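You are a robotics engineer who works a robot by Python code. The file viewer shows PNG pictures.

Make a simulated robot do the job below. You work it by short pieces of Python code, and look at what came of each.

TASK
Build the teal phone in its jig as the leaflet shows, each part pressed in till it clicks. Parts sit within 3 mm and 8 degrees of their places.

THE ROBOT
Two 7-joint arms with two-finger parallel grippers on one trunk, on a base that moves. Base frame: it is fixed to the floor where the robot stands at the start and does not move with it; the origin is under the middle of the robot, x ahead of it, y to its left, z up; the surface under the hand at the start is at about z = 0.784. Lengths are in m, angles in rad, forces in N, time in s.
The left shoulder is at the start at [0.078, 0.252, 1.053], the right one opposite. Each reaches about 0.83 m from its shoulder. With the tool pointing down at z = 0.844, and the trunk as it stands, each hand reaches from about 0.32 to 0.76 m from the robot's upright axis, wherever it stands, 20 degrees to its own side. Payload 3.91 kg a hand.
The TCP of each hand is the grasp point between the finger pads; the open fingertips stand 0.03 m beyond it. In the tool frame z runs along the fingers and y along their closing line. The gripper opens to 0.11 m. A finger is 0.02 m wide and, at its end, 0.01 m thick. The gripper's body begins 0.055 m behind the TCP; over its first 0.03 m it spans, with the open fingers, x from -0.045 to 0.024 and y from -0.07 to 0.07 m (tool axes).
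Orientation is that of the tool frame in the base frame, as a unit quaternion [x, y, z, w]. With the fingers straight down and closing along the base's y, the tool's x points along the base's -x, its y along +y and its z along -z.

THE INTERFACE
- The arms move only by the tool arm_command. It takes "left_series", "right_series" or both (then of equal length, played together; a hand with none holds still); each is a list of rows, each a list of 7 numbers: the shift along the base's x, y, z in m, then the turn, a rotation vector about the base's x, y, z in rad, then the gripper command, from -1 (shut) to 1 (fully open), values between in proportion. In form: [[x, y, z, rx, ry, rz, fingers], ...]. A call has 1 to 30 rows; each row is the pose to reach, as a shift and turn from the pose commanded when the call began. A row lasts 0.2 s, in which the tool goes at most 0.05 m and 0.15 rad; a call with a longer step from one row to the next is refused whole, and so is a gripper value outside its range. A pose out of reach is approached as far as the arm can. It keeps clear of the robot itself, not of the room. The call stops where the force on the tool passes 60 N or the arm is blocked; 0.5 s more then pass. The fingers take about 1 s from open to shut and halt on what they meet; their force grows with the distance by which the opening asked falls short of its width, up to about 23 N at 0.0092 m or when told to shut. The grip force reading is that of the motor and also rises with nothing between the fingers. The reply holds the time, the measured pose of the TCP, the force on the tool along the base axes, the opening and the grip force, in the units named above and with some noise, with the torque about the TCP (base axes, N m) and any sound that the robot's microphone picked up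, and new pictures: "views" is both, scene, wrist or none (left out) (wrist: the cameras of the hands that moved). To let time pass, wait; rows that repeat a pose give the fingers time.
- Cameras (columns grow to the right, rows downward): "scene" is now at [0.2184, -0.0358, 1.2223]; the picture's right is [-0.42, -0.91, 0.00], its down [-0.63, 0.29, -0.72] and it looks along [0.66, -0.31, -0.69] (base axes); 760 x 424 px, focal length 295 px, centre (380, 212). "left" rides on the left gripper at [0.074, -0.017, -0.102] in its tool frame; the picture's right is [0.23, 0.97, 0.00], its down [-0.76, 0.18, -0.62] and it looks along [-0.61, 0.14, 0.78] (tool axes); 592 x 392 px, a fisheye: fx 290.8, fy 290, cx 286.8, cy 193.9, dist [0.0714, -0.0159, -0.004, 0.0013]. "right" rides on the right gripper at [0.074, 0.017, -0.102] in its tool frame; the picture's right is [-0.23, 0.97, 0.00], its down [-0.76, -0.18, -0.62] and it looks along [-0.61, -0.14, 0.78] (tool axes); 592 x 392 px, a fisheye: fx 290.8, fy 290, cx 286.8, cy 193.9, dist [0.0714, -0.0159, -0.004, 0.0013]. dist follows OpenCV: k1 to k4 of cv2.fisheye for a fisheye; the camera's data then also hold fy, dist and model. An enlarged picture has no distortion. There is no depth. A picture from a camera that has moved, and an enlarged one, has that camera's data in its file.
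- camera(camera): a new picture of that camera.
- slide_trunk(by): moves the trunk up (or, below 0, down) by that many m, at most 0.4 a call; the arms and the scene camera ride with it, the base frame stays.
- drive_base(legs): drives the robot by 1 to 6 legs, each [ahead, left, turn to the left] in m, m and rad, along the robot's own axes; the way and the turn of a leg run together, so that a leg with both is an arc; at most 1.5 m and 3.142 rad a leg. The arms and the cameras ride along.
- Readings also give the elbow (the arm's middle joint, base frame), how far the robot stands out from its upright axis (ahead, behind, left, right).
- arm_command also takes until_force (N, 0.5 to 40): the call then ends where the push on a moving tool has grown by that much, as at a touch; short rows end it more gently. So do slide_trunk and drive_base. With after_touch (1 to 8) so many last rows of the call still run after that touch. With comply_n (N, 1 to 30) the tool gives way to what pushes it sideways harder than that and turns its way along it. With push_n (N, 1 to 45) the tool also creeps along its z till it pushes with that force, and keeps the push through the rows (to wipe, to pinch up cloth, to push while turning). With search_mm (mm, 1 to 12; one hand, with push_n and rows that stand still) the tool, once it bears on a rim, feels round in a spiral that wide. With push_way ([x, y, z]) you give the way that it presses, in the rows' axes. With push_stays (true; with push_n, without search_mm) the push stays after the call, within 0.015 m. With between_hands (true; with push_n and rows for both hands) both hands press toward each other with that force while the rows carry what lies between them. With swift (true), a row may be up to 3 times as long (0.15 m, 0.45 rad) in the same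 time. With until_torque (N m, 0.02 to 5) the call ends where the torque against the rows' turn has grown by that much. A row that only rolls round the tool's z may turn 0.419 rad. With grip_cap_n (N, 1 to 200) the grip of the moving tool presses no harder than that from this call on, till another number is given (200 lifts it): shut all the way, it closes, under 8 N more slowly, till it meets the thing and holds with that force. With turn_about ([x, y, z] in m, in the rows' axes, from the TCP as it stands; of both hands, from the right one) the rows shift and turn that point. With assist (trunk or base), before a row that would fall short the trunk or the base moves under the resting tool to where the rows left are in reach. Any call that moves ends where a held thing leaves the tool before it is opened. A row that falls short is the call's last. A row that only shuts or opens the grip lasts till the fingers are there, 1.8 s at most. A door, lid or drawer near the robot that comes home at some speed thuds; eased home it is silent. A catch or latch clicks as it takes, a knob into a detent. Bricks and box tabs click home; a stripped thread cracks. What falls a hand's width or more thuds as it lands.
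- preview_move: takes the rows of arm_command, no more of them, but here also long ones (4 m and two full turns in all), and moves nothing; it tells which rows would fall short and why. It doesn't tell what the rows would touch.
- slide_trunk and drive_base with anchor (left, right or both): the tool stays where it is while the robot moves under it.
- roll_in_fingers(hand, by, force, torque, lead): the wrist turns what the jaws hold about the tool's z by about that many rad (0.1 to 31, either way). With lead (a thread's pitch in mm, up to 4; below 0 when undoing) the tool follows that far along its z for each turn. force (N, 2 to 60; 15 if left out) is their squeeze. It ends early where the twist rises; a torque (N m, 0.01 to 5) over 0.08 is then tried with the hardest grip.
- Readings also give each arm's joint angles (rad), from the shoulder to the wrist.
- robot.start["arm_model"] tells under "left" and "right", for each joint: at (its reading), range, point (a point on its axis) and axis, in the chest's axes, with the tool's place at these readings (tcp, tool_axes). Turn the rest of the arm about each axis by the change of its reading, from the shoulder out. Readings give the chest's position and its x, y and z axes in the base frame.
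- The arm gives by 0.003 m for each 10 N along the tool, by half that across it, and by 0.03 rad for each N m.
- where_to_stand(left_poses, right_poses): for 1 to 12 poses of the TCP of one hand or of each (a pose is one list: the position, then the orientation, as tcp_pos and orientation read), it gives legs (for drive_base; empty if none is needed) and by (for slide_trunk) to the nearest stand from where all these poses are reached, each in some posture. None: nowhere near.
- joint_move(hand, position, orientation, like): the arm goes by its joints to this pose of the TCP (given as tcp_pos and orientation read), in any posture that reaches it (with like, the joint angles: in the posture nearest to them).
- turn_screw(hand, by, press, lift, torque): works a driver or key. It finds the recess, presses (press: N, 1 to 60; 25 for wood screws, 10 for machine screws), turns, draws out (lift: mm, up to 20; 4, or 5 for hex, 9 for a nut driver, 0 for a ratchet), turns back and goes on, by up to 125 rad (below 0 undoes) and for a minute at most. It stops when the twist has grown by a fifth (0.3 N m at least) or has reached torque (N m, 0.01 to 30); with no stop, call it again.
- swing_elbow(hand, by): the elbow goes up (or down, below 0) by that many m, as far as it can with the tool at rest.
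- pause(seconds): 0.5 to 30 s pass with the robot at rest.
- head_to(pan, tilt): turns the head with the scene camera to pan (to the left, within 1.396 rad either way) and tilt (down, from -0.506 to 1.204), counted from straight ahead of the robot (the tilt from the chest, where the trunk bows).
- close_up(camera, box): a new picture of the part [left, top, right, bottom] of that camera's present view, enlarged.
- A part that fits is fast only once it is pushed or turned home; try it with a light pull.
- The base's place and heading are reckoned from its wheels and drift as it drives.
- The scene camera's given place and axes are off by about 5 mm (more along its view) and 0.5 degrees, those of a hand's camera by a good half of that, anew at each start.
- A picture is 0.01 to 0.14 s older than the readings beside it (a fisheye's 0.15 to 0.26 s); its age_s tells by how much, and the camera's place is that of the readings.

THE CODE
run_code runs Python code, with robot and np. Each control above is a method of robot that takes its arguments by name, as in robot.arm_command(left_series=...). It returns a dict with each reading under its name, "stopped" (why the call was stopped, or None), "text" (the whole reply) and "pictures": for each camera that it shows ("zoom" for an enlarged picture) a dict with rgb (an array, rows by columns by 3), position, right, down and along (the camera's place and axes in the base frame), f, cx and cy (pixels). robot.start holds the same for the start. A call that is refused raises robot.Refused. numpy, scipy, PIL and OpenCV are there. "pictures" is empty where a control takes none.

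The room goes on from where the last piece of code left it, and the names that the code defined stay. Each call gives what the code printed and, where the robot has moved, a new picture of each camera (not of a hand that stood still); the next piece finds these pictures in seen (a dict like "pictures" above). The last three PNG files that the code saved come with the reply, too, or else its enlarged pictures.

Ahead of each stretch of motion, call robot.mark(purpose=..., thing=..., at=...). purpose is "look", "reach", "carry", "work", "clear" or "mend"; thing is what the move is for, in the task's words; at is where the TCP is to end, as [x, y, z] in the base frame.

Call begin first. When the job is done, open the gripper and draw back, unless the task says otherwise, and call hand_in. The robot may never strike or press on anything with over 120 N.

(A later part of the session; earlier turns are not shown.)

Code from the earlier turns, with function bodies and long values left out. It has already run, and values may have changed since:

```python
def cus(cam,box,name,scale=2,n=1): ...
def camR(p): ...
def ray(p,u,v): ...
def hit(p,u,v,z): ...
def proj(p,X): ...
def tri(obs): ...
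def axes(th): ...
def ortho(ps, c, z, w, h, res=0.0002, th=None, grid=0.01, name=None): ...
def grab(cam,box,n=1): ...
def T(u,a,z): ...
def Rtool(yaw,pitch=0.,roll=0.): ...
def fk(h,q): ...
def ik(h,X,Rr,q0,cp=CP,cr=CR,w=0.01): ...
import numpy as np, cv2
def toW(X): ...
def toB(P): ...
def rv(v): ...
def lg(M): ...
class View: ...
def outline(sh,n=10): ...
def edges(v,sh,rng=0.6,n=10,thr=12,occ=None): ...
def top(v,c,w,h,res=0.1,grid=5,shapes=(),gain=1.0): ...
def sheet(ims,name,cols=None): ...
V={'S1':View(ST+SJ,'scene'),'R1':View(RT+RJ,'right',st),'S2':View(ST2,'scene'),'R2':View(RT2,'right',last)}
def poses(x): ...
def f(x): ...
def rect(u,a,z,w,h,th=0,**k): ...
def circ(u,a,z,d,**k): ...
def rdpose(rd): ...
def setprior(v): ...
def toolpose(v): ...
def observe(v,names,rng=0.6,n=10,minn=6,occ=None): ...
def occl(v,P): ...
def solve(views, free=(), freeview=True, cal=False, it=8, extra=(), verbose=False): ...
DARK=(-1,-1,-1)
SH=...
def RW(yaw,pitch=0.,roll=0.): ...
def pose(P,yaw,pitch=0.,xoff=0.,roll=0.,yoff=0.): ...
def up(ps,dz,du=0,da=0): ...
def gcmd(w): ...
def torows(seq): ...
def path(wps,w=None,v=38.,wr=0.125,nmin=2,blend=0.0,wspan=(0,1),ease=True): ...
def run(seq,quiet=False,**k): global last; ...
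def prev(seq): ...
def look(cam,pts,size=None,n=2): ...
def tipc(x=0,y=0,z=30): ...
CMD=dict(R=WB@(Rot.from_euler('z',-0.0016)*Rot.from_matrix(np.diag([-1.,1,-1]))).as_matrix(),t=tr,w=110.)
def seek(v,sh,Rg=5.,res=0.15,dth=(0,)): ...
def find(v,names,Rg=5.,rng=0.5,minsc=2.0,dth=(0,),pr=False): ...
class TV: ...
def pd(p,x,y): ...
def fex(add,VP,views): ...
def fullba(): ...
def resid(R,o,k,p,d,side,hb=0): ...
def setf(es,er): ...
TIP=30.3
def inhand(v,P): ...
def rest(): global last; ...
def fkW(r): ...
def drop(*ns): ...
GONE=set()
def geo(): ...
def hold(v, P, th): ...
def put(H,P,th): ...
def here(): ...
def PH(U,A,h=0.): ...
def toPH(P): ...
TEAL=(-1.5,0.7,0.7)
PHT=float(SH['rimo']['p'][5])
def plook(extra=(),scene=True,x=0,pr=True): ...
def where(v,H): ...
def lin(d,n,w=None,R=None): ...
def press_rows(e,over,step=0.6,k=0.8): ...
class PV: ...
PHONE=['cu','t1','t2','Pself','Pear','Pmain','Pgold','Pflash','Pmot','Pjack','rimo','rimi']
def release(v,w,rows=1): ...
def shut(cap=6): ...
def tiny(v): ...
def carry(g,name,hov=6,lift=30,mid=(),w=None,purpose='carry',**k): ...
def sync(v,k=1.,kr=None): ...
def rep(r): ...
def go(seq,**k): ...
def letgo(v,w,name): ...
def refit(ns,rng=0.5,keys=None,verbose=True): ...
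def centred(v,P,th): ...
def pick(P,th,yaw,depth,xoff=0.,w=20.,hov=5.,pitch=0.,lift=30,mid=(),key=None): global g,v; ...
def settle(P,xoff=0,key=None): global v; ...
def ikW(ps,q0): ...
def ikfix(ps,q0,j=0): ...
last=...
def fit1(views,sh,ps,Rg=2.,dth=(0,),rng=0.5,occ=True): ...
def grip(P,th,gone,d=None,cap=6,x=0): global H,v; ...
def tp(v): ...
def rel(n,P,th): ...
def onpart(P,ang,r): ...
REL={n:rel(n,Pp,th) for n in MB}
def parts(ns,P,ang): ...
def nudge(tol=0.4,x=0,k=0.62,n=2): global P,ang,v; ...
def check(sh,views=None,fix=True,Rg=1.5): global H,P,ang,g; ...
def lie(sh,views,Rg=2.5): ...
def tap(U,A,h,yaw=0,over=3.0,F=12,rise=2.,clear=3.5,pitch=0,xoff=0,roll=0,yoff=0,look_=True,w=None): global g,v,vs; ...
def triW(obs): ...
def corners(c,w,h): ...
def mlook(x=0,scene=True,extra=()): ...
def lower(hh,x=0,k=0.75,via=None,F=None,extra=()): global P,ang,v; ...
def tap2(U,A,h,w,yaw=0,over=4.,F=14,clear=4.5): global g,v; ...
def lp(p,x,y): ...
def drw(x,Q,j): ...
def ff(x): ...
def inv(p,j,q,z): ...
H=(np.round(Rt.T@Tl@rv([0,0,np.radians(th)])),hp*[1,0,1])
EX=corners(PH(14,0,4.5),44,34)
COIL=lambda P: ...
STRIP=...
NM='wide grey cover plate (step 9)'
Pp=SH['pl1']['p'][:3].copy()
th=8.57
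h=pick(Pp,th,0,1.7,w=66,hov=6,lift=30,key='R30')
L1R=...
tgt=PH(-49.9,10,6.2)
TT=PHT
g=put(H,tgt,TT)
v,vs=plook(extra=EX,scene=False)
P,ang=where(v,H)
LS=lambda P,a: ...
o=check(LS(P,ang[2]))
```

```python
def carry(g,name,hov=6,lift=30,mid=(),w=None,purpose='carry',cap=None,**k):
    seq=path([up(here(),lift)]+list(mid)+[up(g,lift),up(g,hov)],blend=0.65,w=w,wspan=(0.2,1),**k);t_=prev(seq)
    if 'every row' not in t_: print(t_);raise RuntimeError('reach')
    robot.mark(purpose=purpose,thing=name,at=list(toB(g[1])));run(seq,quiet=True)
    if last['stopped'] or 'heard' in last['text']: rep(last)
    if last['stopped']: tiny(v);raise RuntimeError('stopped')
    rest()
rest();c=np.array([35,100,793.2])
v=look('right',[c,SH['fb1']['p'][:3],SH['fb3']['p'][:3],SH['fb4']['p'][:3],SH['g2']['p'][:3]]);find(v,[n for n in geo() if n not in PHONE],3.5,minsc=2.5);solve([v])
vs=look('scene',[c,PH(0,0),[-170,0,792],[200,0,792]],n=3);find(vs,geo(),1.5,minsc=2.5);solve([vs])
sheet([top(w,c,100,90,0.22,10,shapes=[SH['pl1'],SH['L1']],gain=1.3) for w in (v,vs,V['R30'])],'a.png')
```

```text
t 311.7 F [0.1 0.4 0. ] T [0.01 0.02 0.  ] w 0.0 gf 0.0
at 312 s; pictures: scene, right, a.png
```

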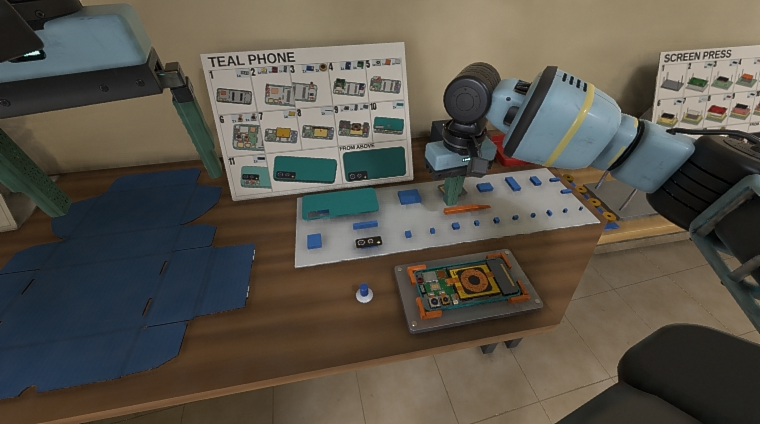

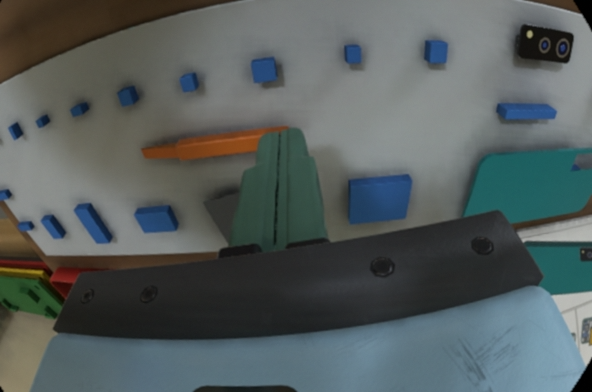

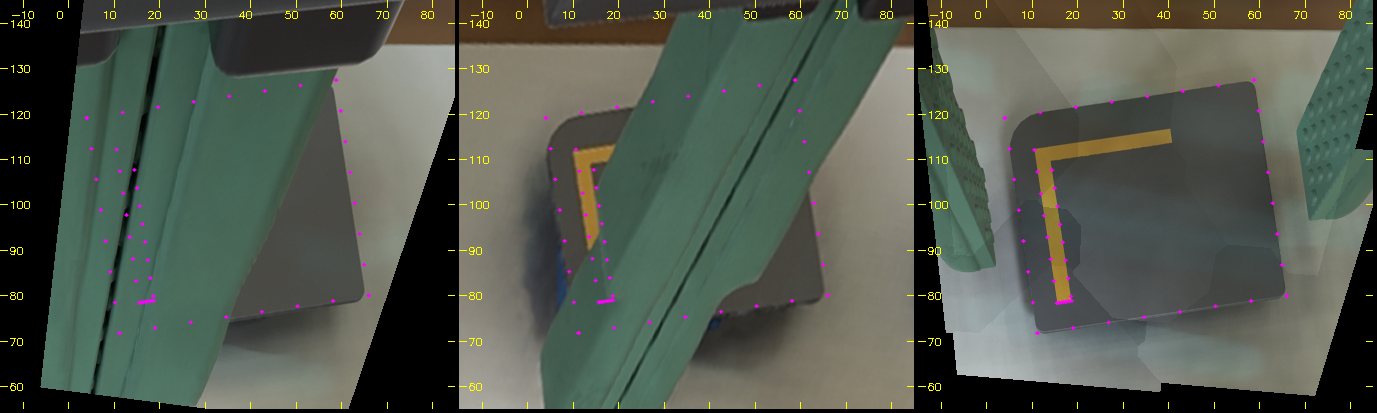

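```python
Pp=SH['pl1']['p'][:3]-[0.5,0,0];th=8.57
sync(v,0.7,0.7);g=pose(Pp-[0,0,2.8],th)
robot.mark(purpose='mend',thing=NM,at=list(toB(g[1])))
s_=path([up(g,22),up(g,7)],w=66,blend=0.4,v=25);go(s_,grip_cap_n=200)
SH['fb7']=rect(-65.3,98.7,792.1,42,34,-0.45,g=(-1,-0.5,0.2),hb=8.7,ps=[3,3,0.3,4,4,1]);SH['fb8']=rect(117.5,97.2,792.1,35,22,-0.45,g=(-1,-0.5,0.2),hb=8.7,ps=[3,3,0.3,4,4,1]);GONE|={'fb7','fb8'}
v=look('right',[tipc()]+corners(Pp,36,30)+[SH['fb7']['p'][:3],SH['fb8']['p'][:3]])
for n in('pl1','L1','L2'): SH[n]['p'][0]-=0.5;GONE.discard(n)
find(v,['pl1','L1','L2'],3.);solve([v]);observe(v,['pl1','L1','L2'],0.4);print(solve([v]));tp(v);print(lg(toolpose(v)[0]@fkW(last)[0].T)*1000,inhand(v,Pp))
vs=look('scene',[c,PH(0,0),[-170,0,792],[200,0,792]],n=3);find(vs,[n for n in geo() if n not in('pl1','L1','L2')],1.5,minsc=2.5);solve([vs])
Rt,t=toolpose(v);fp=np.array([t+Rt@[sx*9.75,sy*(last['right_grip_width']*500+0.9),30] for sx in(-1,1) for sy in(-1,1)])
sheet([top(w,c,100,80,0.16,10,shapes=[SH['pl1'],SH['L1'],fp],gain=1.3) for w in (v,vs)],'a.png')
```

```text
t 314.3 F [ 0.4  0.1 -0.2] T [ 0.03 -0.01 -0.03] w 65.8 gf 0.0 
{(0, 'pl1'): (42, np.float64(0.012086966588448433)), (0, 'L1'): (30, np.float64(0.01940662711120611)), (0, 'L2'): (30, np.float64(0.0192640042603055))}
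  vis-fk [-1.4  1.4  0.3] tip err [0.68 0.3  0.34] q [ 1.9  0.8 -1.2  1.2  1.3 -1.6  0.4]
[-0.941   1.7168 -3.4299] [ 0.2147  0.7159 34.8406]
at 314 s; pictures: scene, right, a.png
```

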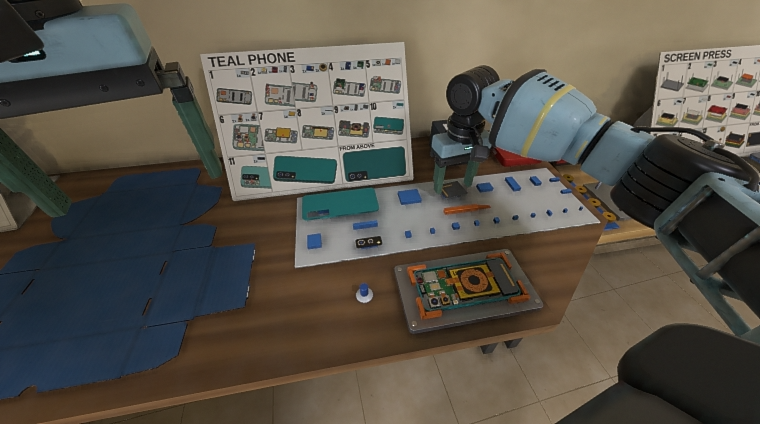

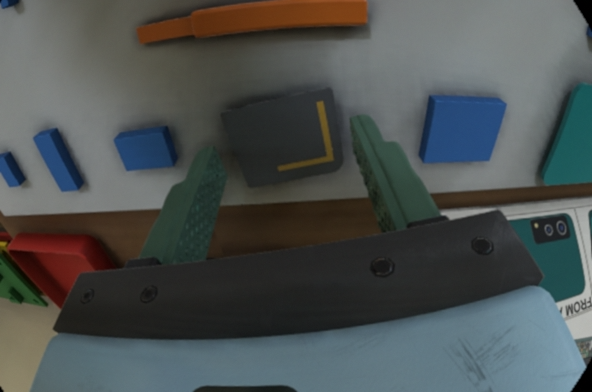

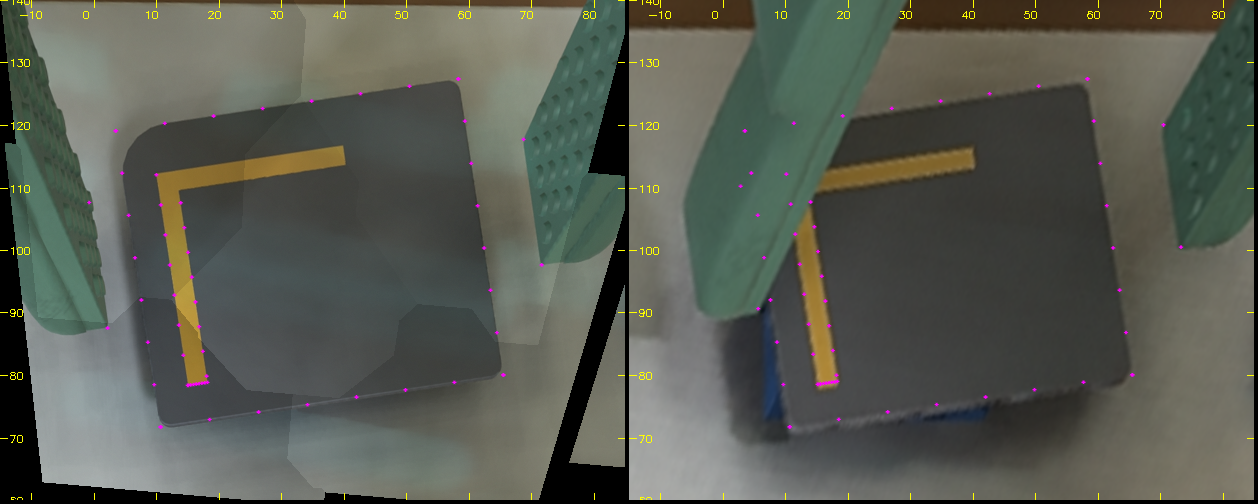

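```python
sync(v,0.7,0.5);go(path([g],v=4));v,_=mlook(scene=False);h=inhand(v,Pp);print(h,TIP-h[2])
grip(Pp,th,[],cap=12);drop('pl1','L1','L2')
tgt=PH(-49.9,10,6.2);TT=PHT;g=put(H,tgt,TT);carry(g,NM,7,30)
v,vs=plook(extra=EX,scene=False);P,ang=where(v,H);print(P-tgt,ang)
o=check(LS(P,ang[2]))
sheet([top(v,P,90,70,0.2,10,shapes=[rect(*P,55.44,47.9,ang[2])],gain=1.3)],'a.png')
```

```text
t 315.9 F [ 0.3 -0.3  0.1] T [-0.01  0.01  0.01] w 65.8 gf 0.1 
[] 3 101
  vis-fk [-1.1  1.7  0.8] tip err [-0.3   0.29  0.24] q [ 1.9  0.8 -1.2  1.2  1.3 -1.6  0.4]
[ 0.3309 -0.2558 27.7374] 2.5625994555192726
t 317.1 F [-0.4 -0.6  0. ] T [-0.02 -0.01  0.03] w 54.8 gf 11.6 
[] 3 108
  vis-fk [-0.9  1.7  0.8] tip err [-0.09  0.32  0.31] q [ 1.9  0.8 -1.2  1.2  1.3 -1.6  0.4]
H [ 0.33 -0.   27.81]
t 320.4 F [-0.2 -0.  -0.2] T [-0.01  0.01 -0.01] w 54.8 gf 11.9 
[('oa-11', 9, 0.12), ('ob1-1', 20, 0.16), ('oa11', 9, 0.17), ('ob11', 10, 0.26)] 13 368
  vis-fk [-0.3  0.6 -0.2] tip err [-0.35 -0.96 -0.69] q [ 1.8  0.9 -1.2  2.2  1.4 -1.7  1.4]
[-0.3416 -0.9521  6.3089] [-0.119   0.1852 -0.1448]
slip [0.03 0.12 0.  ] [(45, 0.0)]
at 320 s; pictures: scene, right, a.png
```

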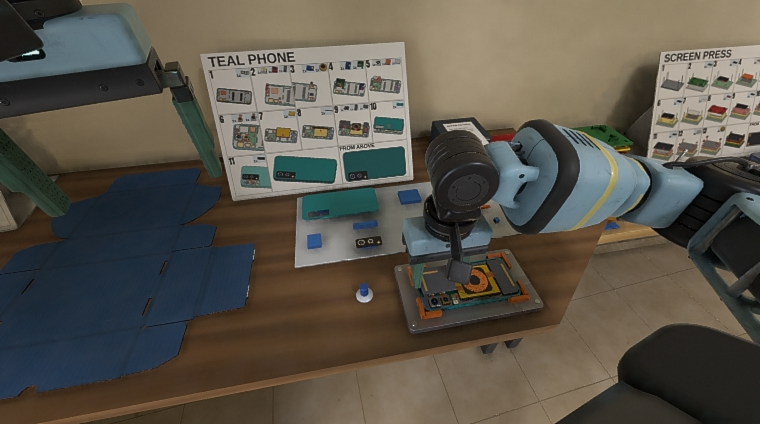

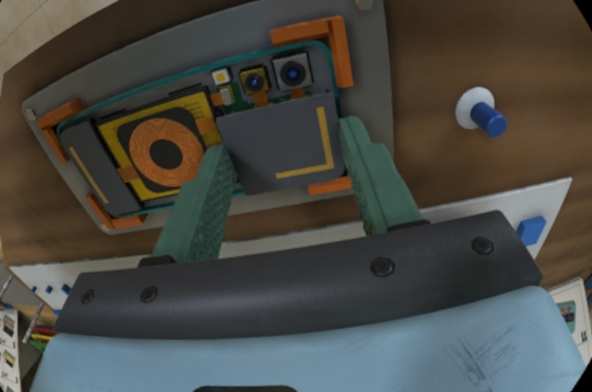

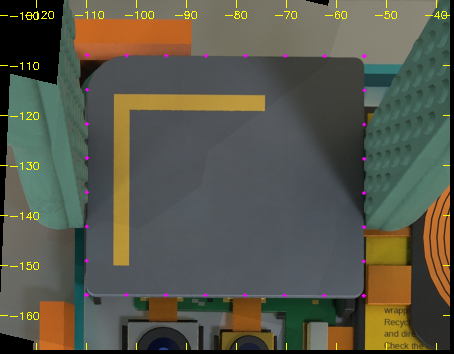

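```python
lower(2.7,extra=EX);tiny(v)
if nudge(0.6):
    go([(CMD['R'],CMD['t'],61.)]);v,vs=plook(scene=False,pr=False,extra=EX);tiny(v)
    if lie(LS(tgt,TT),[v],2):
        sync(v,0.5,0.3);tap2(-50,10,6.2,14.);tiny(v)
        o=fit1([v],LS(tgt,TT),[3,3,1e-3,.05,.05,0.3],1.5);print('L',(o['p']-LS(tgt,TT)['p']).round(2),o['stat'])
```

```text
t 321.8 F [ 0.2 -0.1  0.2] T [0.   0.02 0.04] w 54.8 gf 11.6 
off [-0.3   0.06  2.74] [-0.15  0.23 -0.2 ]
t 322.9 F [-0.3 -0.3 -0.2] T [ 0.04  0.01 -0.01] w 61.2 gf 0.0 
lies [-0.12 -0.33  0.1 ] [(45, 0.0)]
t 326.9 F [ 0.4 -1.4 10. ] T [-0.05 -0.1  -0.02] w 14.1 gf 0.2  heard: snap
t 327.4 F [ 1.6 -0.2  9.5] T [-0.03 -0.06  0.03] w 14.1 gf 0.1 
tip [-49.65  10.2    6.59]
L [ 0.09 -0.45 -0.   -0.04  0.    0.03] [(32, 0.01)]
at 327 s; pictures: scene, right, a.png
```

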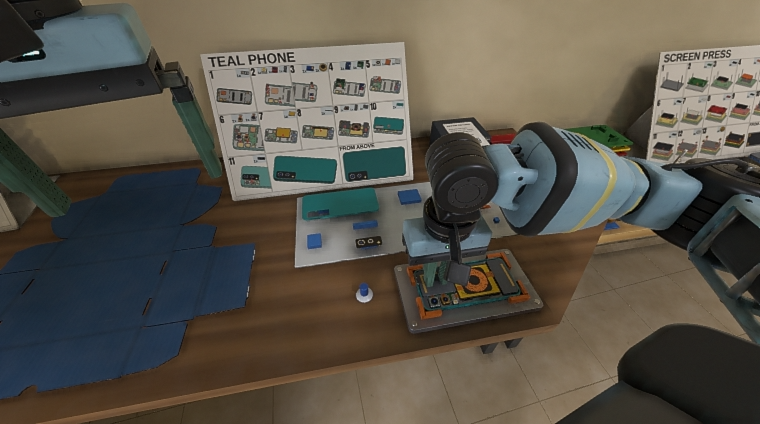

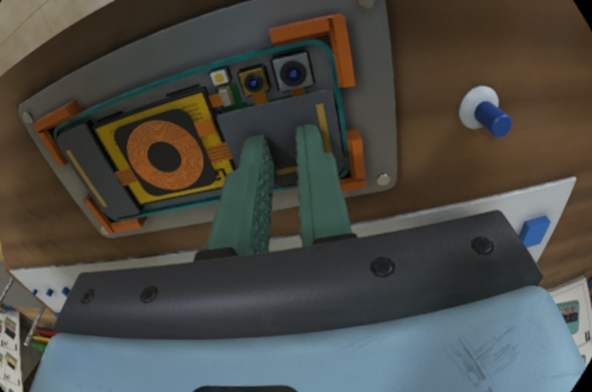

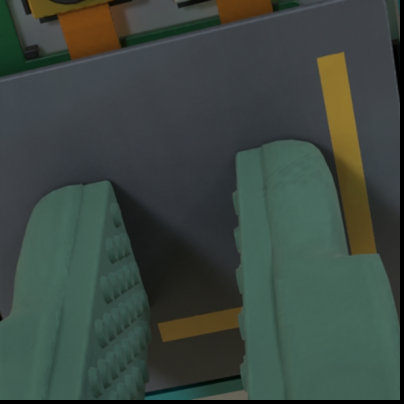

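```python
SH['LP']=o;PHONE.append('LP')
new=dict(cov=rect(-219.3,99.5,795.7,162,76,-0.45,g=TEAL,hb=3.6,tr=14,n=24,ps=[3,3,2,1,1,1]),win=rect(-267.2,75.5,795.7,46,18,-0.45,g=tuple(-np.array(TEAL)),hb=None,io=-1,tr=2,ps=[3,3,2,2,2,1],zof='cov'),
 glass=rect(-176.3,-20.3,795.1,50,22,-0.45,g=DARK,hb=None,tr=4,ps=[3,3,1,2,2,1]))
SH.update(new);ks=['S1','S2','R1','R2','R9','R10','R12','R16','R19','R25','R26']
for k in ks: find(V[k],list(new),2.5)
solve(list(V.values()),list(new),freeview=False);refit(list(new),1.0,ks,False);refit(list(new),0.4,ks)
NM='back cover (step 10)';Pp=SH['cov']['p'][:3].copy();th=SH['cov']['p'][5]
EXTRA=[Pp+[du,da,0] for du,da in[(70,25),(70,-25),(35,35),(35,-35),(-35,-25),(-40,30),(-65,-25)]]
g=pose(Pp-[0,0,3.0],th+90);carry(g,NM,9,32,w=88,purpose='reach')
v,vs=mlook();V['R31']=v;print(inhand(v,Pp))
sheet([top(v,Pp,190,140,0.3,20,shapes=[SH['cov'],SH['win']],gain=1.3),top(PV(vs),(0,0,6),176,90,0.25,10,gain=1.3)],'a.png')
```

```text
cov [-220.41   99.9   795.89  162.04   76.28   -0.43] [0.03 0.03 0.03]
win [-268.06   74.89  795.89   45.81   18.14   -0.43] [0.95 0.95 0.04]
glass [-176.3   -20.34  794.95   49.88   21.71   -0.41] [0.01 0.02 0.03]
t 331.9 F [-0.5  0.3 -0.1] T [-0.02 -0.03  0.03] w 87.7 gf 0.0 
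[] 6 200
  vis-fk [-0.1  0.9 -0.1] tip err [-0.61  0.52 -0.18] q [ 2.   0.2 -1.4  0.7  1.3 -1.6 -0.8]
[ 0.613   0.5394 36.1227]
at 332 s; pictures: scene, right, a.png
```

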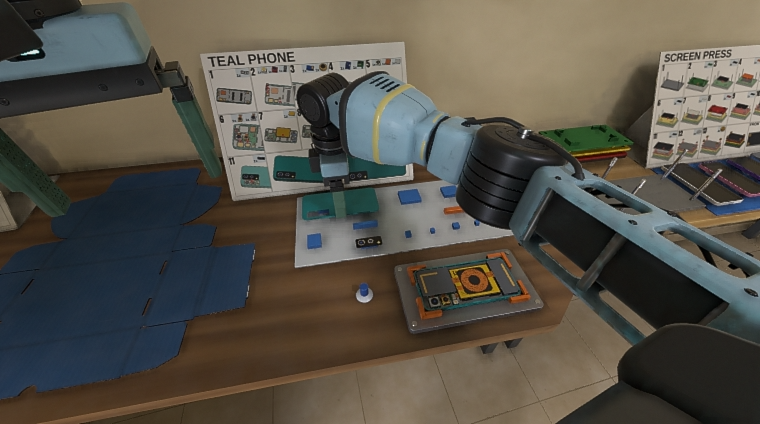

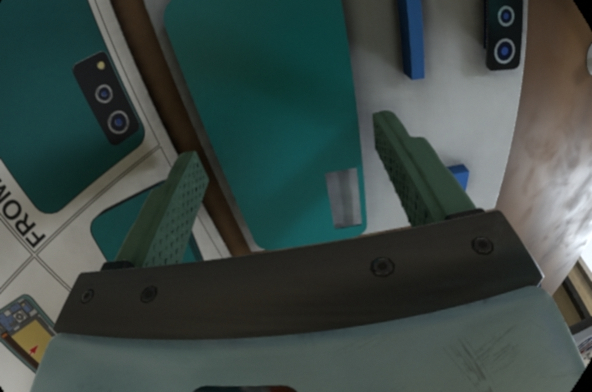

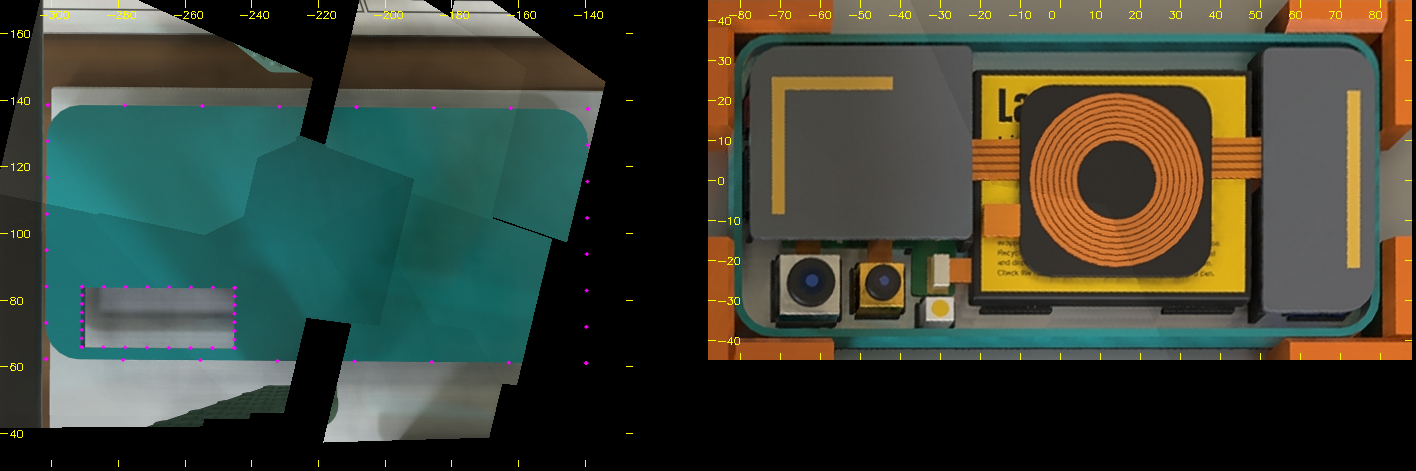

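```python
sync(v,0.7,0.5);go(path([g],v=4));v,_=mlook(scene=False);V['R32']=v;refit(['cov','win'],0.4,['R31','R32']);Pp=SH['cov']['p'][:3].copy();th=SH['cov']['p'][5];h=inhand(v,Pp);print(h,TIP-h[2])
WINR=rel('win',Pp,th);print(WINR)
grip(Pp,th,[],cap=16);drop('cov','win')
tgt=PH(0,0,7.8);TT=PHT;g=put(H,tgt,TT);carry(g,NM,10,34,v=30)
EX=[PH(u_,a_,5) for u_,a_ in[(70,-42),(70,42),(-70,-42),(-70,42),(30,-40),(30,40),(-40,-30)]]
v=look('right',[tipc()]+EX+[SH['fb1']['p'][:3],SH['fb4']['p'][:3]]);vs=look('scene',[PH(-50,0),PH(50,0),PH(0,-20),[-170,0,792],[100,0,792],[230,0,792]],n=3)
sheet([top(PV(v),(0,0,6),200,120,0.27,20,gain=1.3),top(PV(vs),(0,0,6),200,120,0.27,20,gain=1.3)],'a.png')
```

```text
t 333.6 F [0.6 0.3 0. ] T [ 0.   -0.01 -0.02] w 87.7 gf 0.1 
[('glass', 20, 0.13)] 6 189
  vis-fk [-0.5  0.8 -0.1] tip err [0.35 0.38 0.19] q [ 2.   0.2 -1.4  0.7  1.3 -1.6 -0.8]
cov [-220.41   99.91  795.88  162.05   76.25   -0.44] [0.02 0.01 0.02]
win [-268.11   74.9   795.88   45.8    18.14   -0.37] [0.95 0.95 0.03]
[-0.3532  0.3612 27.502 ] 2.7980448098045443
[-47.501  -25.3838   0.0036]
t 335.1 F [ 0.2  0.2 -0. ] T [-0.02  0.    0.02] w 75.0 gf 14.8 
[('glass', 20, 0.13)] 6 187
  vis-fk [-0.6  0.3 -0.2] tip err [ 0.17 -0.04  0.11] q [ 2.   0.2 -1.4  0.7  1.3 -1.6 -0.8]
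H [-0.18 -0.   27.42]
t 339.1 F [-0.   0.  -0.6] T [-0.02  0.   -0.03] w 75.0 gf 15.4
at 339 s; pictures: scene, right, a.png
```

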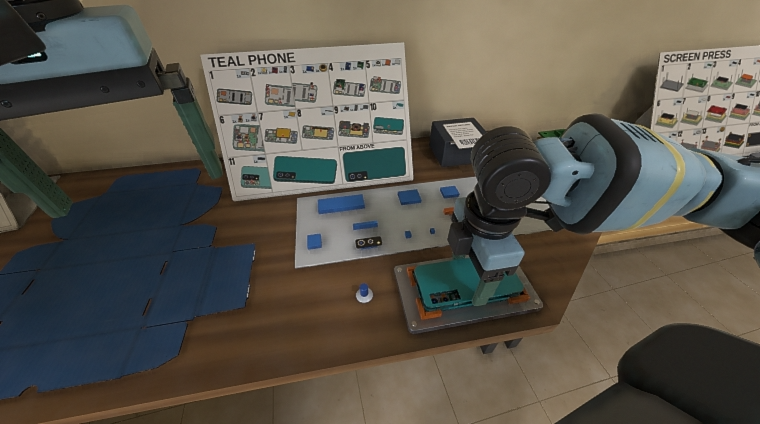

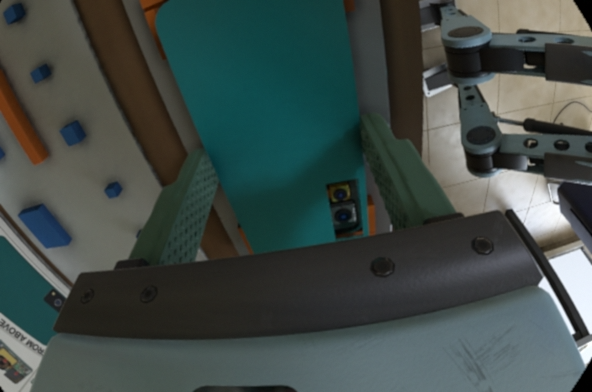

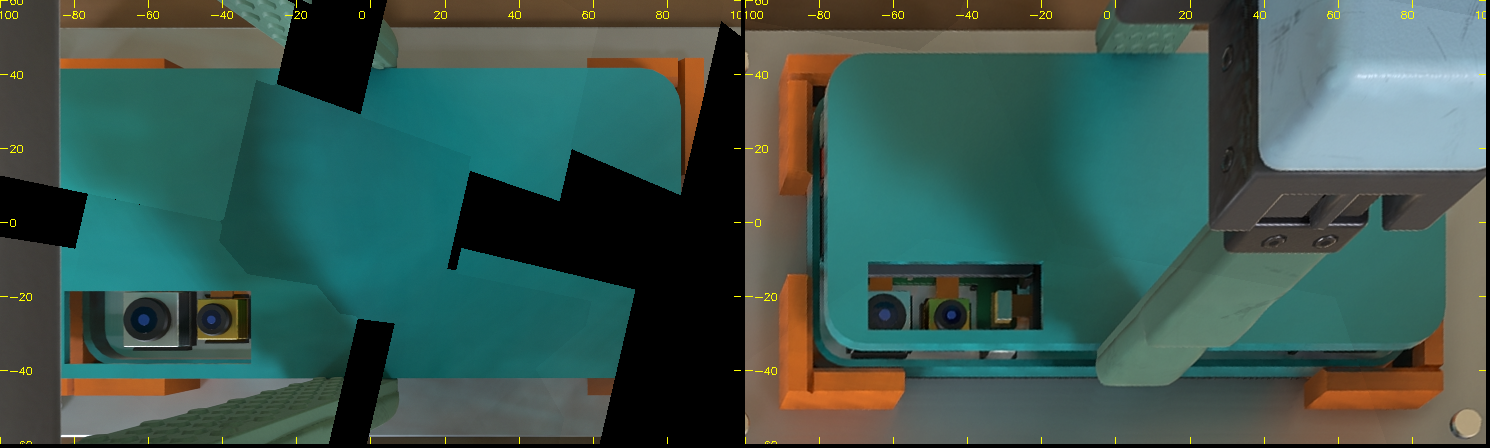

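```python
drop('rimo','rimi','batP','coilP','stpP','LP','flP')
LM=['mainP','goldP','oa11','oa-11','oa-1-1','ob11','fb1','fb4','fb3']
def clook():
    v=look('right',[tipc()]+EX+[PH(-62,-25,6),SH['fb1']['p'][:3],SH['fb4']['p'][:3]]);find(v,LM,2.5,minsc=2.5);solve([v]);observe(v,LM,0.4);stt=solve([v])
    print([(m,s_[0],round(float(s_[1]),2)) for (i,m),s_ in stt.items()]);tp(v)
    vs=look('scene',[PH(-50,0),PH(50,0),PH(0,-20),[-170,0,792],[100,0,792],[230,0,792]],n=3);L2=LM+['ob-1-1','ob-11','ob1-1','g1','g2','dot','fb5','fb6'];find(vs,L2,1.,minsc=2.5);solve([vs])
    P,ang=where(v,H);print('off',(P-tgt).round(2),(ang-[0,0,TT]).round(2))
    sh=rect(*P,162.05,76.2,ang[2],g=TEAL,hb=None,tr=14,n=30)
    for ws in([v],[vs]):
        o=fit1(ws,sh,[1,1,1e-3,.01,.01,1],0.8);print('  edges',(o['p']-sh['p'])[[0,1,5]].round(2),o['stat'])
    return v,vs,P,ang
v,vs,P,ang=clook()
sync(v,0.75,0.6);go(path([up(g,3.2)],v=3));v,vs,P,ang=clook()
sheet([top(PV(vs),(0,0,4),200,110,0.22,20,gain=1.3)],'a.png')
```

```text
[('mainP', 40, 0.04), ('goldP', 40, 0.03), ('oa11', 9, 0.12), ('fb1', 20, 0.01)]
  vis-fk [-1.5  0.8 -0.7] tip err [ 0.4  -0.85  0.09] q [ 1.8  1.1 -1.3  2.2  1.5 -1.7 -0.2]
off [ 0.39 -0.85 10.09] [ 0.01 -0.23  0.15]
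  edges [-0.18  0.04 -0.09] [(54, 0.02)]
  edges [ 0.    0.49 -0.03] [(12, 0.02)]
t 341.0 F [-0.  -0.1 -0.4] T [-0.02  0.    0.02] w 75.0 gf 15.1 
[('goldP', 40, 0.01), ('oa11', 9, 0.27), ('fb1', 20, 0.01)]
  vis-fk [-1.6  0.4 -0.8] tip err [ 0.02  0.34 -0.1 ] q [ 1.8  1.1 -1.3  2.2  1.4 -1.7 -0.2]
off [0.01 0.33 3.1 ] [ 0.08 -0.14 -0.07]
  edges [-0.19  0.06 -0.11] [(53, 0.02)]
  edges [ 0.    0.31 -0.33] [(12, 0.02)]
at 341 s; pictures: scene, right, a.png
```

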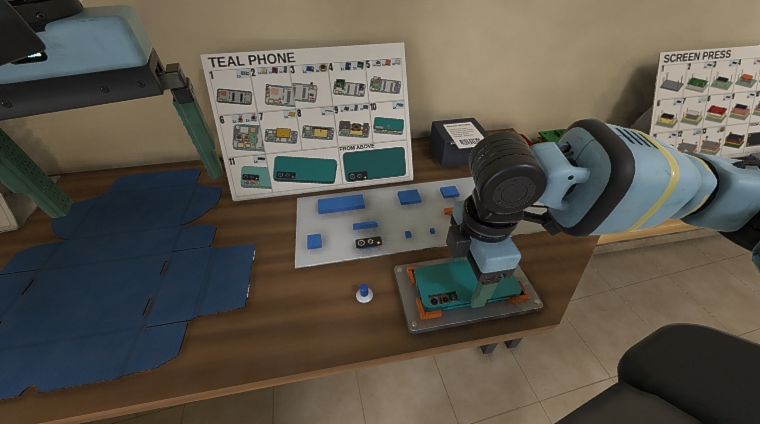

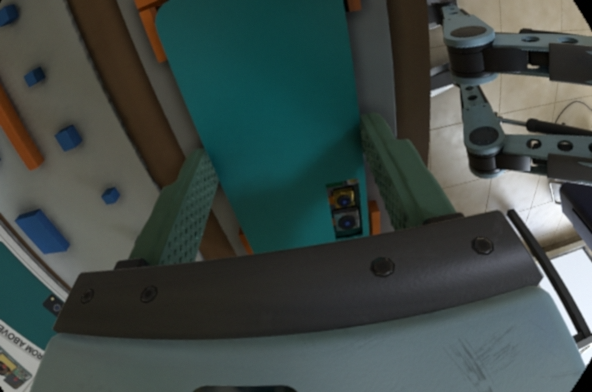

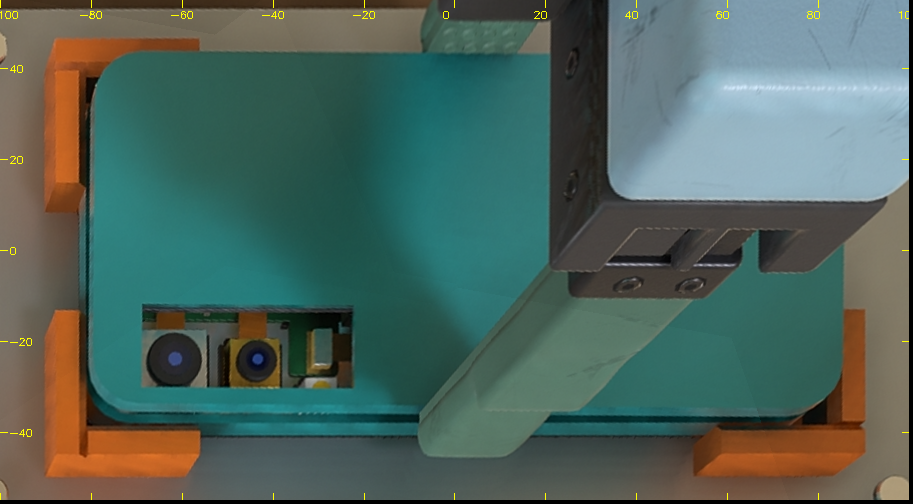

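```python
sync(v);robot.mark(purpose='work',thing=NM,at=list(toB(g[1])))
go(press_rows(P-tgt+[-0.15,0.05,0],5.0,step=0.7,k=0.7),until_force=20);v,vs,P,ang=clook()
sheet([top(PV(vs),(0,0,7.8),200,110,0.3,20,gain=1.3)],'a.png')
```

```text
t 343.8 F [ 1.8 -1.3 11.5] T [ 0.01 -0.01  0.04] w 75.0 gf 15.4  heard: snap
t 344.3 F [ 1.1 -1.  11.9] T [ 0.08 -0.02 -0.03] w 75.0 gf 14.3 
[('goldP', 40, 0.01), ('oa11', 9, 0.08), ('fb1', 20, 0.01)]
  vis-fk [-0.4 -0.1 -0.3] tip err [-0.18 -0.01  4.64] q [ 1.8  1.1 -1.3  2.2  1.4 -1.6 -0.2]
off [-0.06  0.05 -0.35] [ 0.21 -0.08 -0.3 ]
  edges [ 0.04  0.05 -0.03] [(50, 0.03)]
  edges [ 0.    0.15 -0.35] [(11, 0.07)]
at 344 s; pictures: scene, right, a.png
```

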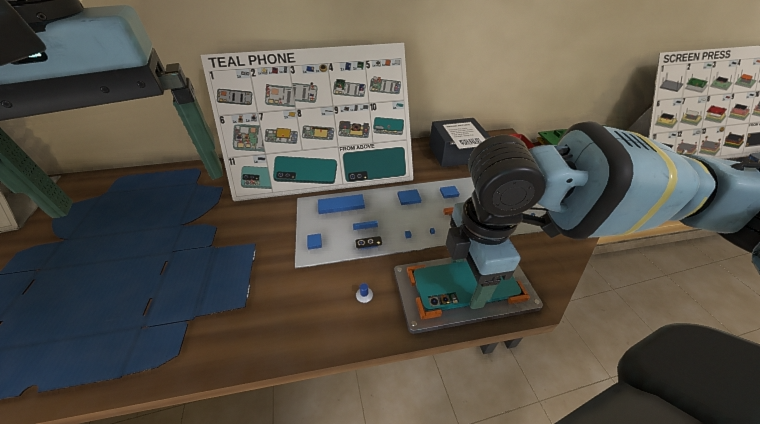

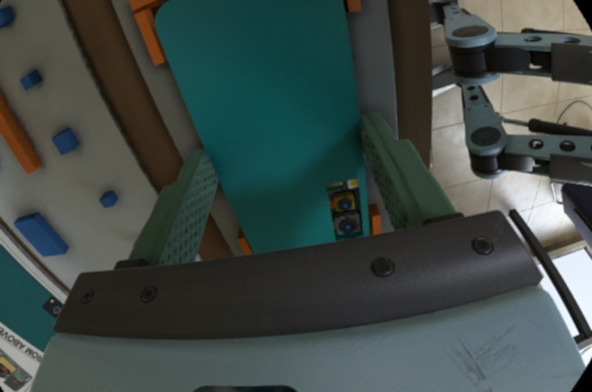

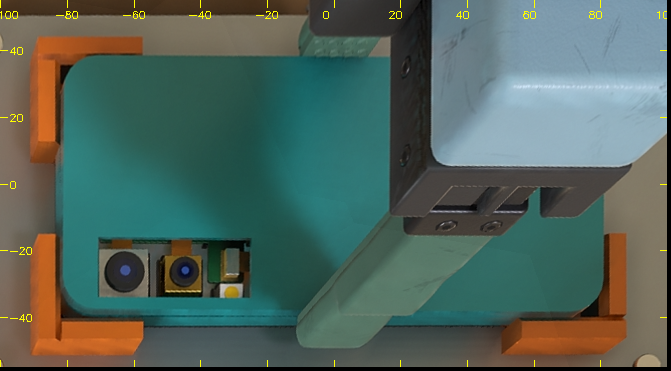

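```python
letgo(v,84.,NM)
run(path([up(here(),12)],ease=False,nmin=1),quiet=True) if False else None
NM='camera glass (step 11)';Pp=SH['glass']['p'][:3].copy();Pp[2]=SH['dot']['p'][2]-0.1;th=SH['glass']['p'][5];EXTRA=[Pp+[20,0,0],Pp+[-20,0,0]]
g=pose(Pp-[0,0,1.4],th+90)
seq=path([up(here(),32),up(g,36),up(g,5)],blend=0.65,w=32,wspan=(0.42,1));print(prev(seq),[round(s[1][2]-CMD['t'][2]) for s in seq],[s[2] for s in seq])
robot.mark(purpose='reach',thing=NM,at=list(toB(g[1])));go(seq,grip_cap_n=200)
h=settle(Pp,key='R33')
vs=look('scene',[PH(-50,0),PH(50,0),PH(0,-20),[100,0,792],[230,0,792]],n=4);find(vs,LM+['ob-1-1','ob-11','ob1-1','fb5','fb6'],1.,minsc=2.5);solve([vs])
SH['covP']=rect(*PH(0,0,7.7),162.05,76.2,PHT,g=TEAL,hb=None,tr=14,n=30);SH['winP']=dict(SH['win'],p=np.r_[PH(-47.5,-25.38,7.7),45.8,18.14,PHT]);SH['winP'].pop('zof');PHONE+=['covP','winP']
o=fit1([vs],SH['covP'],[1,1,1e-3,.01,.01,1],0.8);print(toPH(o['p']),o['p'][5]-PHT,o['stat']);vS_=vs
sheet([top(vs,PH(0,-3,7.7),180,96,0.2,20,shapes=[SH['covP'],SH['winP']],gain=1.3),top(v,Pp,64,50,0.14,10,shapes=[SH['glass']],gain=1.3)],'a.png')
```

```text
t 345.0 F [-0.   0.4  0.3] T [ 0.01 -0.03  0.  ] w 84.1 gf 0.1 
every row is in reach [6, 21, 31, 31, 31, 30, 29, 19, 4, -2] [84.0, 84.0, 84.0, 84.0, 32, 32, 32, 32, 32, 32]
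t 347.9 F [-0.  -0.1  0.1] T [-0.    0.01  0.01] w 32.0 gf 0.2 
[] 5 154
  vis-fk [-1.   0.9 -0.1] tip err [-0.13  0.76 -0.81] q [ 1.9  0.6 -1.4  1.6  1.4 -1.7 -0.3]
t 349.2 F [-0.1  0.  -0.1] T [ 0.02  0.01 -0.01] w 32.0 gf 0.1 
[] 5 154
  vis-fk [-0.6  0.4 -0.7] tip err [-0.02  0.69  0.49] q [ 1.9  0.6 -1.4  1.6  1.4 -1.7 -0.3]
in hand [ 0.02  0.69 29.39] depth 0.91
[-0.0603  0.1393  7.7   ] -0.3532952537966939 [(60, 0.03)]
at 349 s; pictures: scene, right, a.png
```

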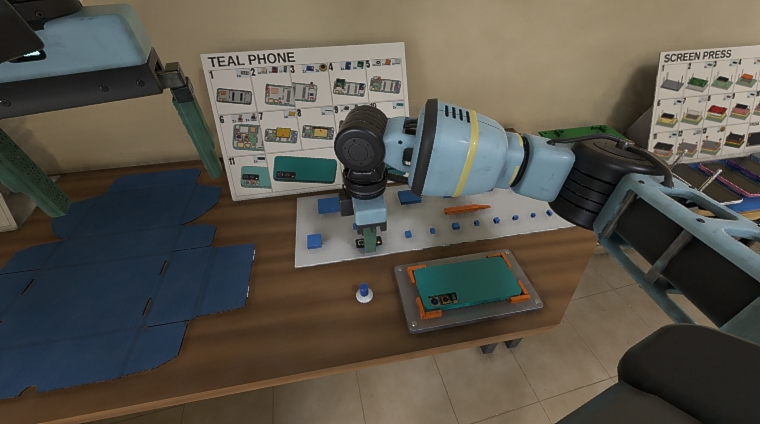

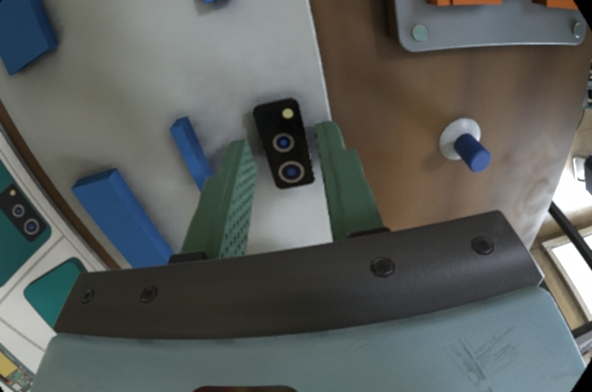

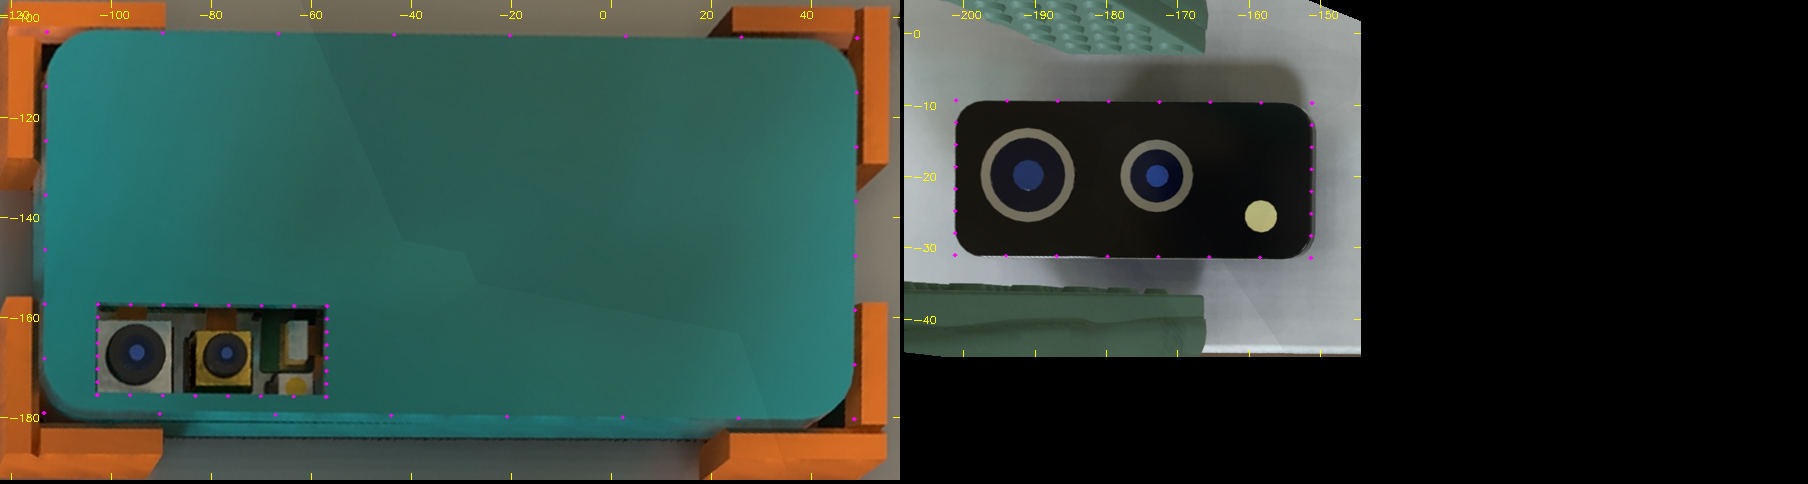

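```python
SH['covP']['p']=o['p'].copy();TT=float(o['p'][5]);cw=onpart(o['p'][:3],[0,0,TT],WINR);SH['winP']['p']=np.r_[cw,45.8,18.14,TT]
ow=fit1([vS_],SH['winP'],[1,1,1e-3,.01,.01,.01],0.8);print((ow['p']-SH['winP']['p']).round(2),ow['stat'])
for n in('mainP','goldP'):
    q_=fit1([vS_],SH[n],[1,1,1e-3,.01,.01,.01],0.8);print(n,(q_['p']-SH[n]['p']).round(2))
GL=['g1','g2','dot'];REL.update({n:rel(n,Pp,th) for n in GL})
grip(Pp,th,[],[0,-0.45,-0.55],cap=12);drop('glass',*GL)
tgt=cw+[0,0,2.0];g=put(H,tgt,TT);carry(g,NM,6,34)
EX=[PH(u_,a_,7) for u_,a_ in[(-70,-42),(-70,10),(-60,38),(-20,38),(20,38),(-15,-38),(20,-38),(-45,-25)]]
LM=['covP','oa-11','oa-1-1','ob-1-1','ob-11','fb1','fb4']
def glook():
    v=look('right',[tipc()]+EX+[SH['fb1']['p'][:3],SH['fb4']['p'][:3]]);find(v,LM,2.5,minsc=1.5);solve([v]);observe(v,LM,0.4);stt=solve([v])
    print([(m,s_[0],round(float(s_[1]),2)) for (i,m),s_ in stt.items()],np.bincount(v.obs['covP'][1]));tp(v)
    vs=look('scene',[PH(-50,-10),PH(50,0),[-96,0,792],[100,0,792],[230,0,792]],n=3);L2=LM+['oa11','ob11','ob1-1','fb3','fb5','fb6'];find(vs,L2,1.,minsc=1.5);solve([vs])
    P,ang=where(v,H);print('off',(P-tgt).round(2),(ang-[0,0,TT]).round(2))
    for s_ in parts(GL,P,ang):
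        print('  ',[((o['p']-s_['p'])[:2].round(2),o['stat']) for o in (fit1([w],s_,[1,1,1e-3,.01,.01,1],1.0) for w in(v,vs))])
    return v,vs,P,ang
v,vs,P,ang=glook()
sheet([top(w,P,80,50,0.16,10,shapes=[rect(*P,49.9,21.8,ang[2]),SH['winP'],SH['covP']],gain=1.3) for w in(v,vs)],'a.png')
```

```text
[ 0.06  0.04  0.   -0.   -0.    0.  ] [(30, 0.04)]
mainP [0.01 0.04 0.   0.   0.   0.  ]
goldP [-0.06 -0.04 -0.    0.    0.    0.  ]
t 350.8 F [-0.   0.1 -0.1] T [-0.   -0.03  0.02] w 21.1 gf 10.9 
[] 5 154
  vis-fk [-0.9  1.1  0.2] tip err [-0.24 -0.33 -0.47] q [ 1.9  0.6 -1.4  1.6  1.4 -1.7 -0.3]
H [ 0.26 -0.   28.37]
t 353.8 F [0.1 0.2 0.1] T [-0.01  0.01  0.04] w 21.1 gf 10.9 
[('covP', 60, 0.02), ('oa-11', 9, 0.02), ('ob-1-1', 15, 0.13), ('fb1', 20, 0.04), ('fb4', 37, 0.06)] [30 30]
  vis-fk [-0.7  0.3  0.8] tip err [-0.21 -0.4   0.49] q [ 1.8  1.  -1.3  2.3  1.5 -1.7 -0. ]
off [-0.21 -0.38  6.49] [-0.41  0.11  0.06]
   [(array([-0.06,  0.1 ]), [(60, 0.02)]), (array([0., 0.]), [])]
   [(array([-0.04,  0.08]), [(60, 0.01)]), (array([0., 0.]), [])]
   [(array([-0.  ,  0.06]), [(60, 0.03)]), (array([0., 0.]), [])]
at 354 s; pictures: scene, right, a.png
```

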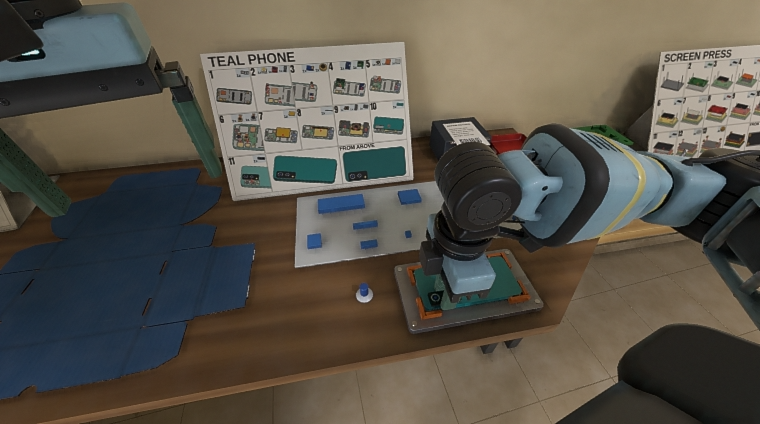

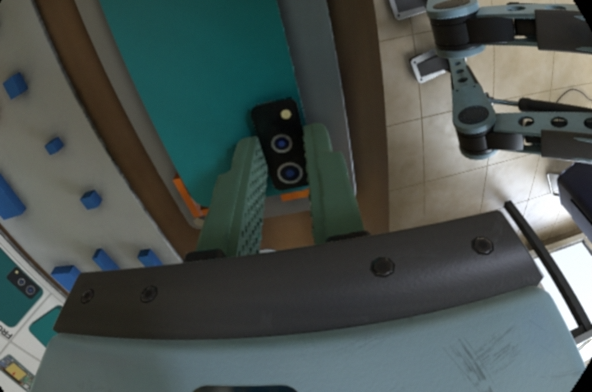

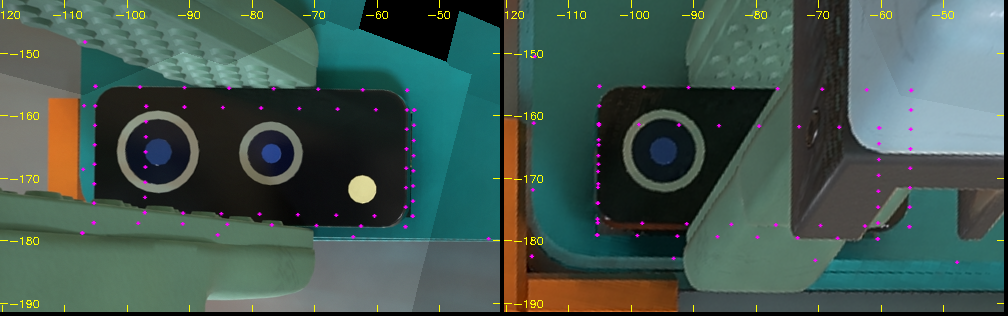

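```python
sync(v,0.7,0.6);go(path([up(g,1.8)],v=3));v,vs,P,ang=glook();tiny(v)
```

```text
t 355.3 F [0.4 0.1 0.1] T [ 0.03  0.01 -0.03] w 21.1 gf 10.8 
[('covP', 62, 0.02), ('oa-11', 9, 0.02), ('ob-1-1', 15, 0.08), ('fb1', 20, 0.02), ('fb4', 40, 0.08)] [30 30  2]
  vis-fk [-0.4  0.8  0.6] tip err [-0.23 -0.25 -0.04] q [ 1.8  1.  -1.3  2.3  1.4 -1.7 -0. ]
off [-0.22 -0.25  1.76] [0.2  0.14 0.1 ]
   [(array([-0.06,  0.1 ]), [(60, 0.03)]), (array([0., 0.]), [])]
   [(array([-0.03,  0.08]), [(60, 0.02)]), (array([0., 0.]), [])]
   [(array([0.02, 0.1 ]), [(60, 0.03)]), (array([0., 0.]), [])]
at 355 s; pictures: scene, right, a.png
```

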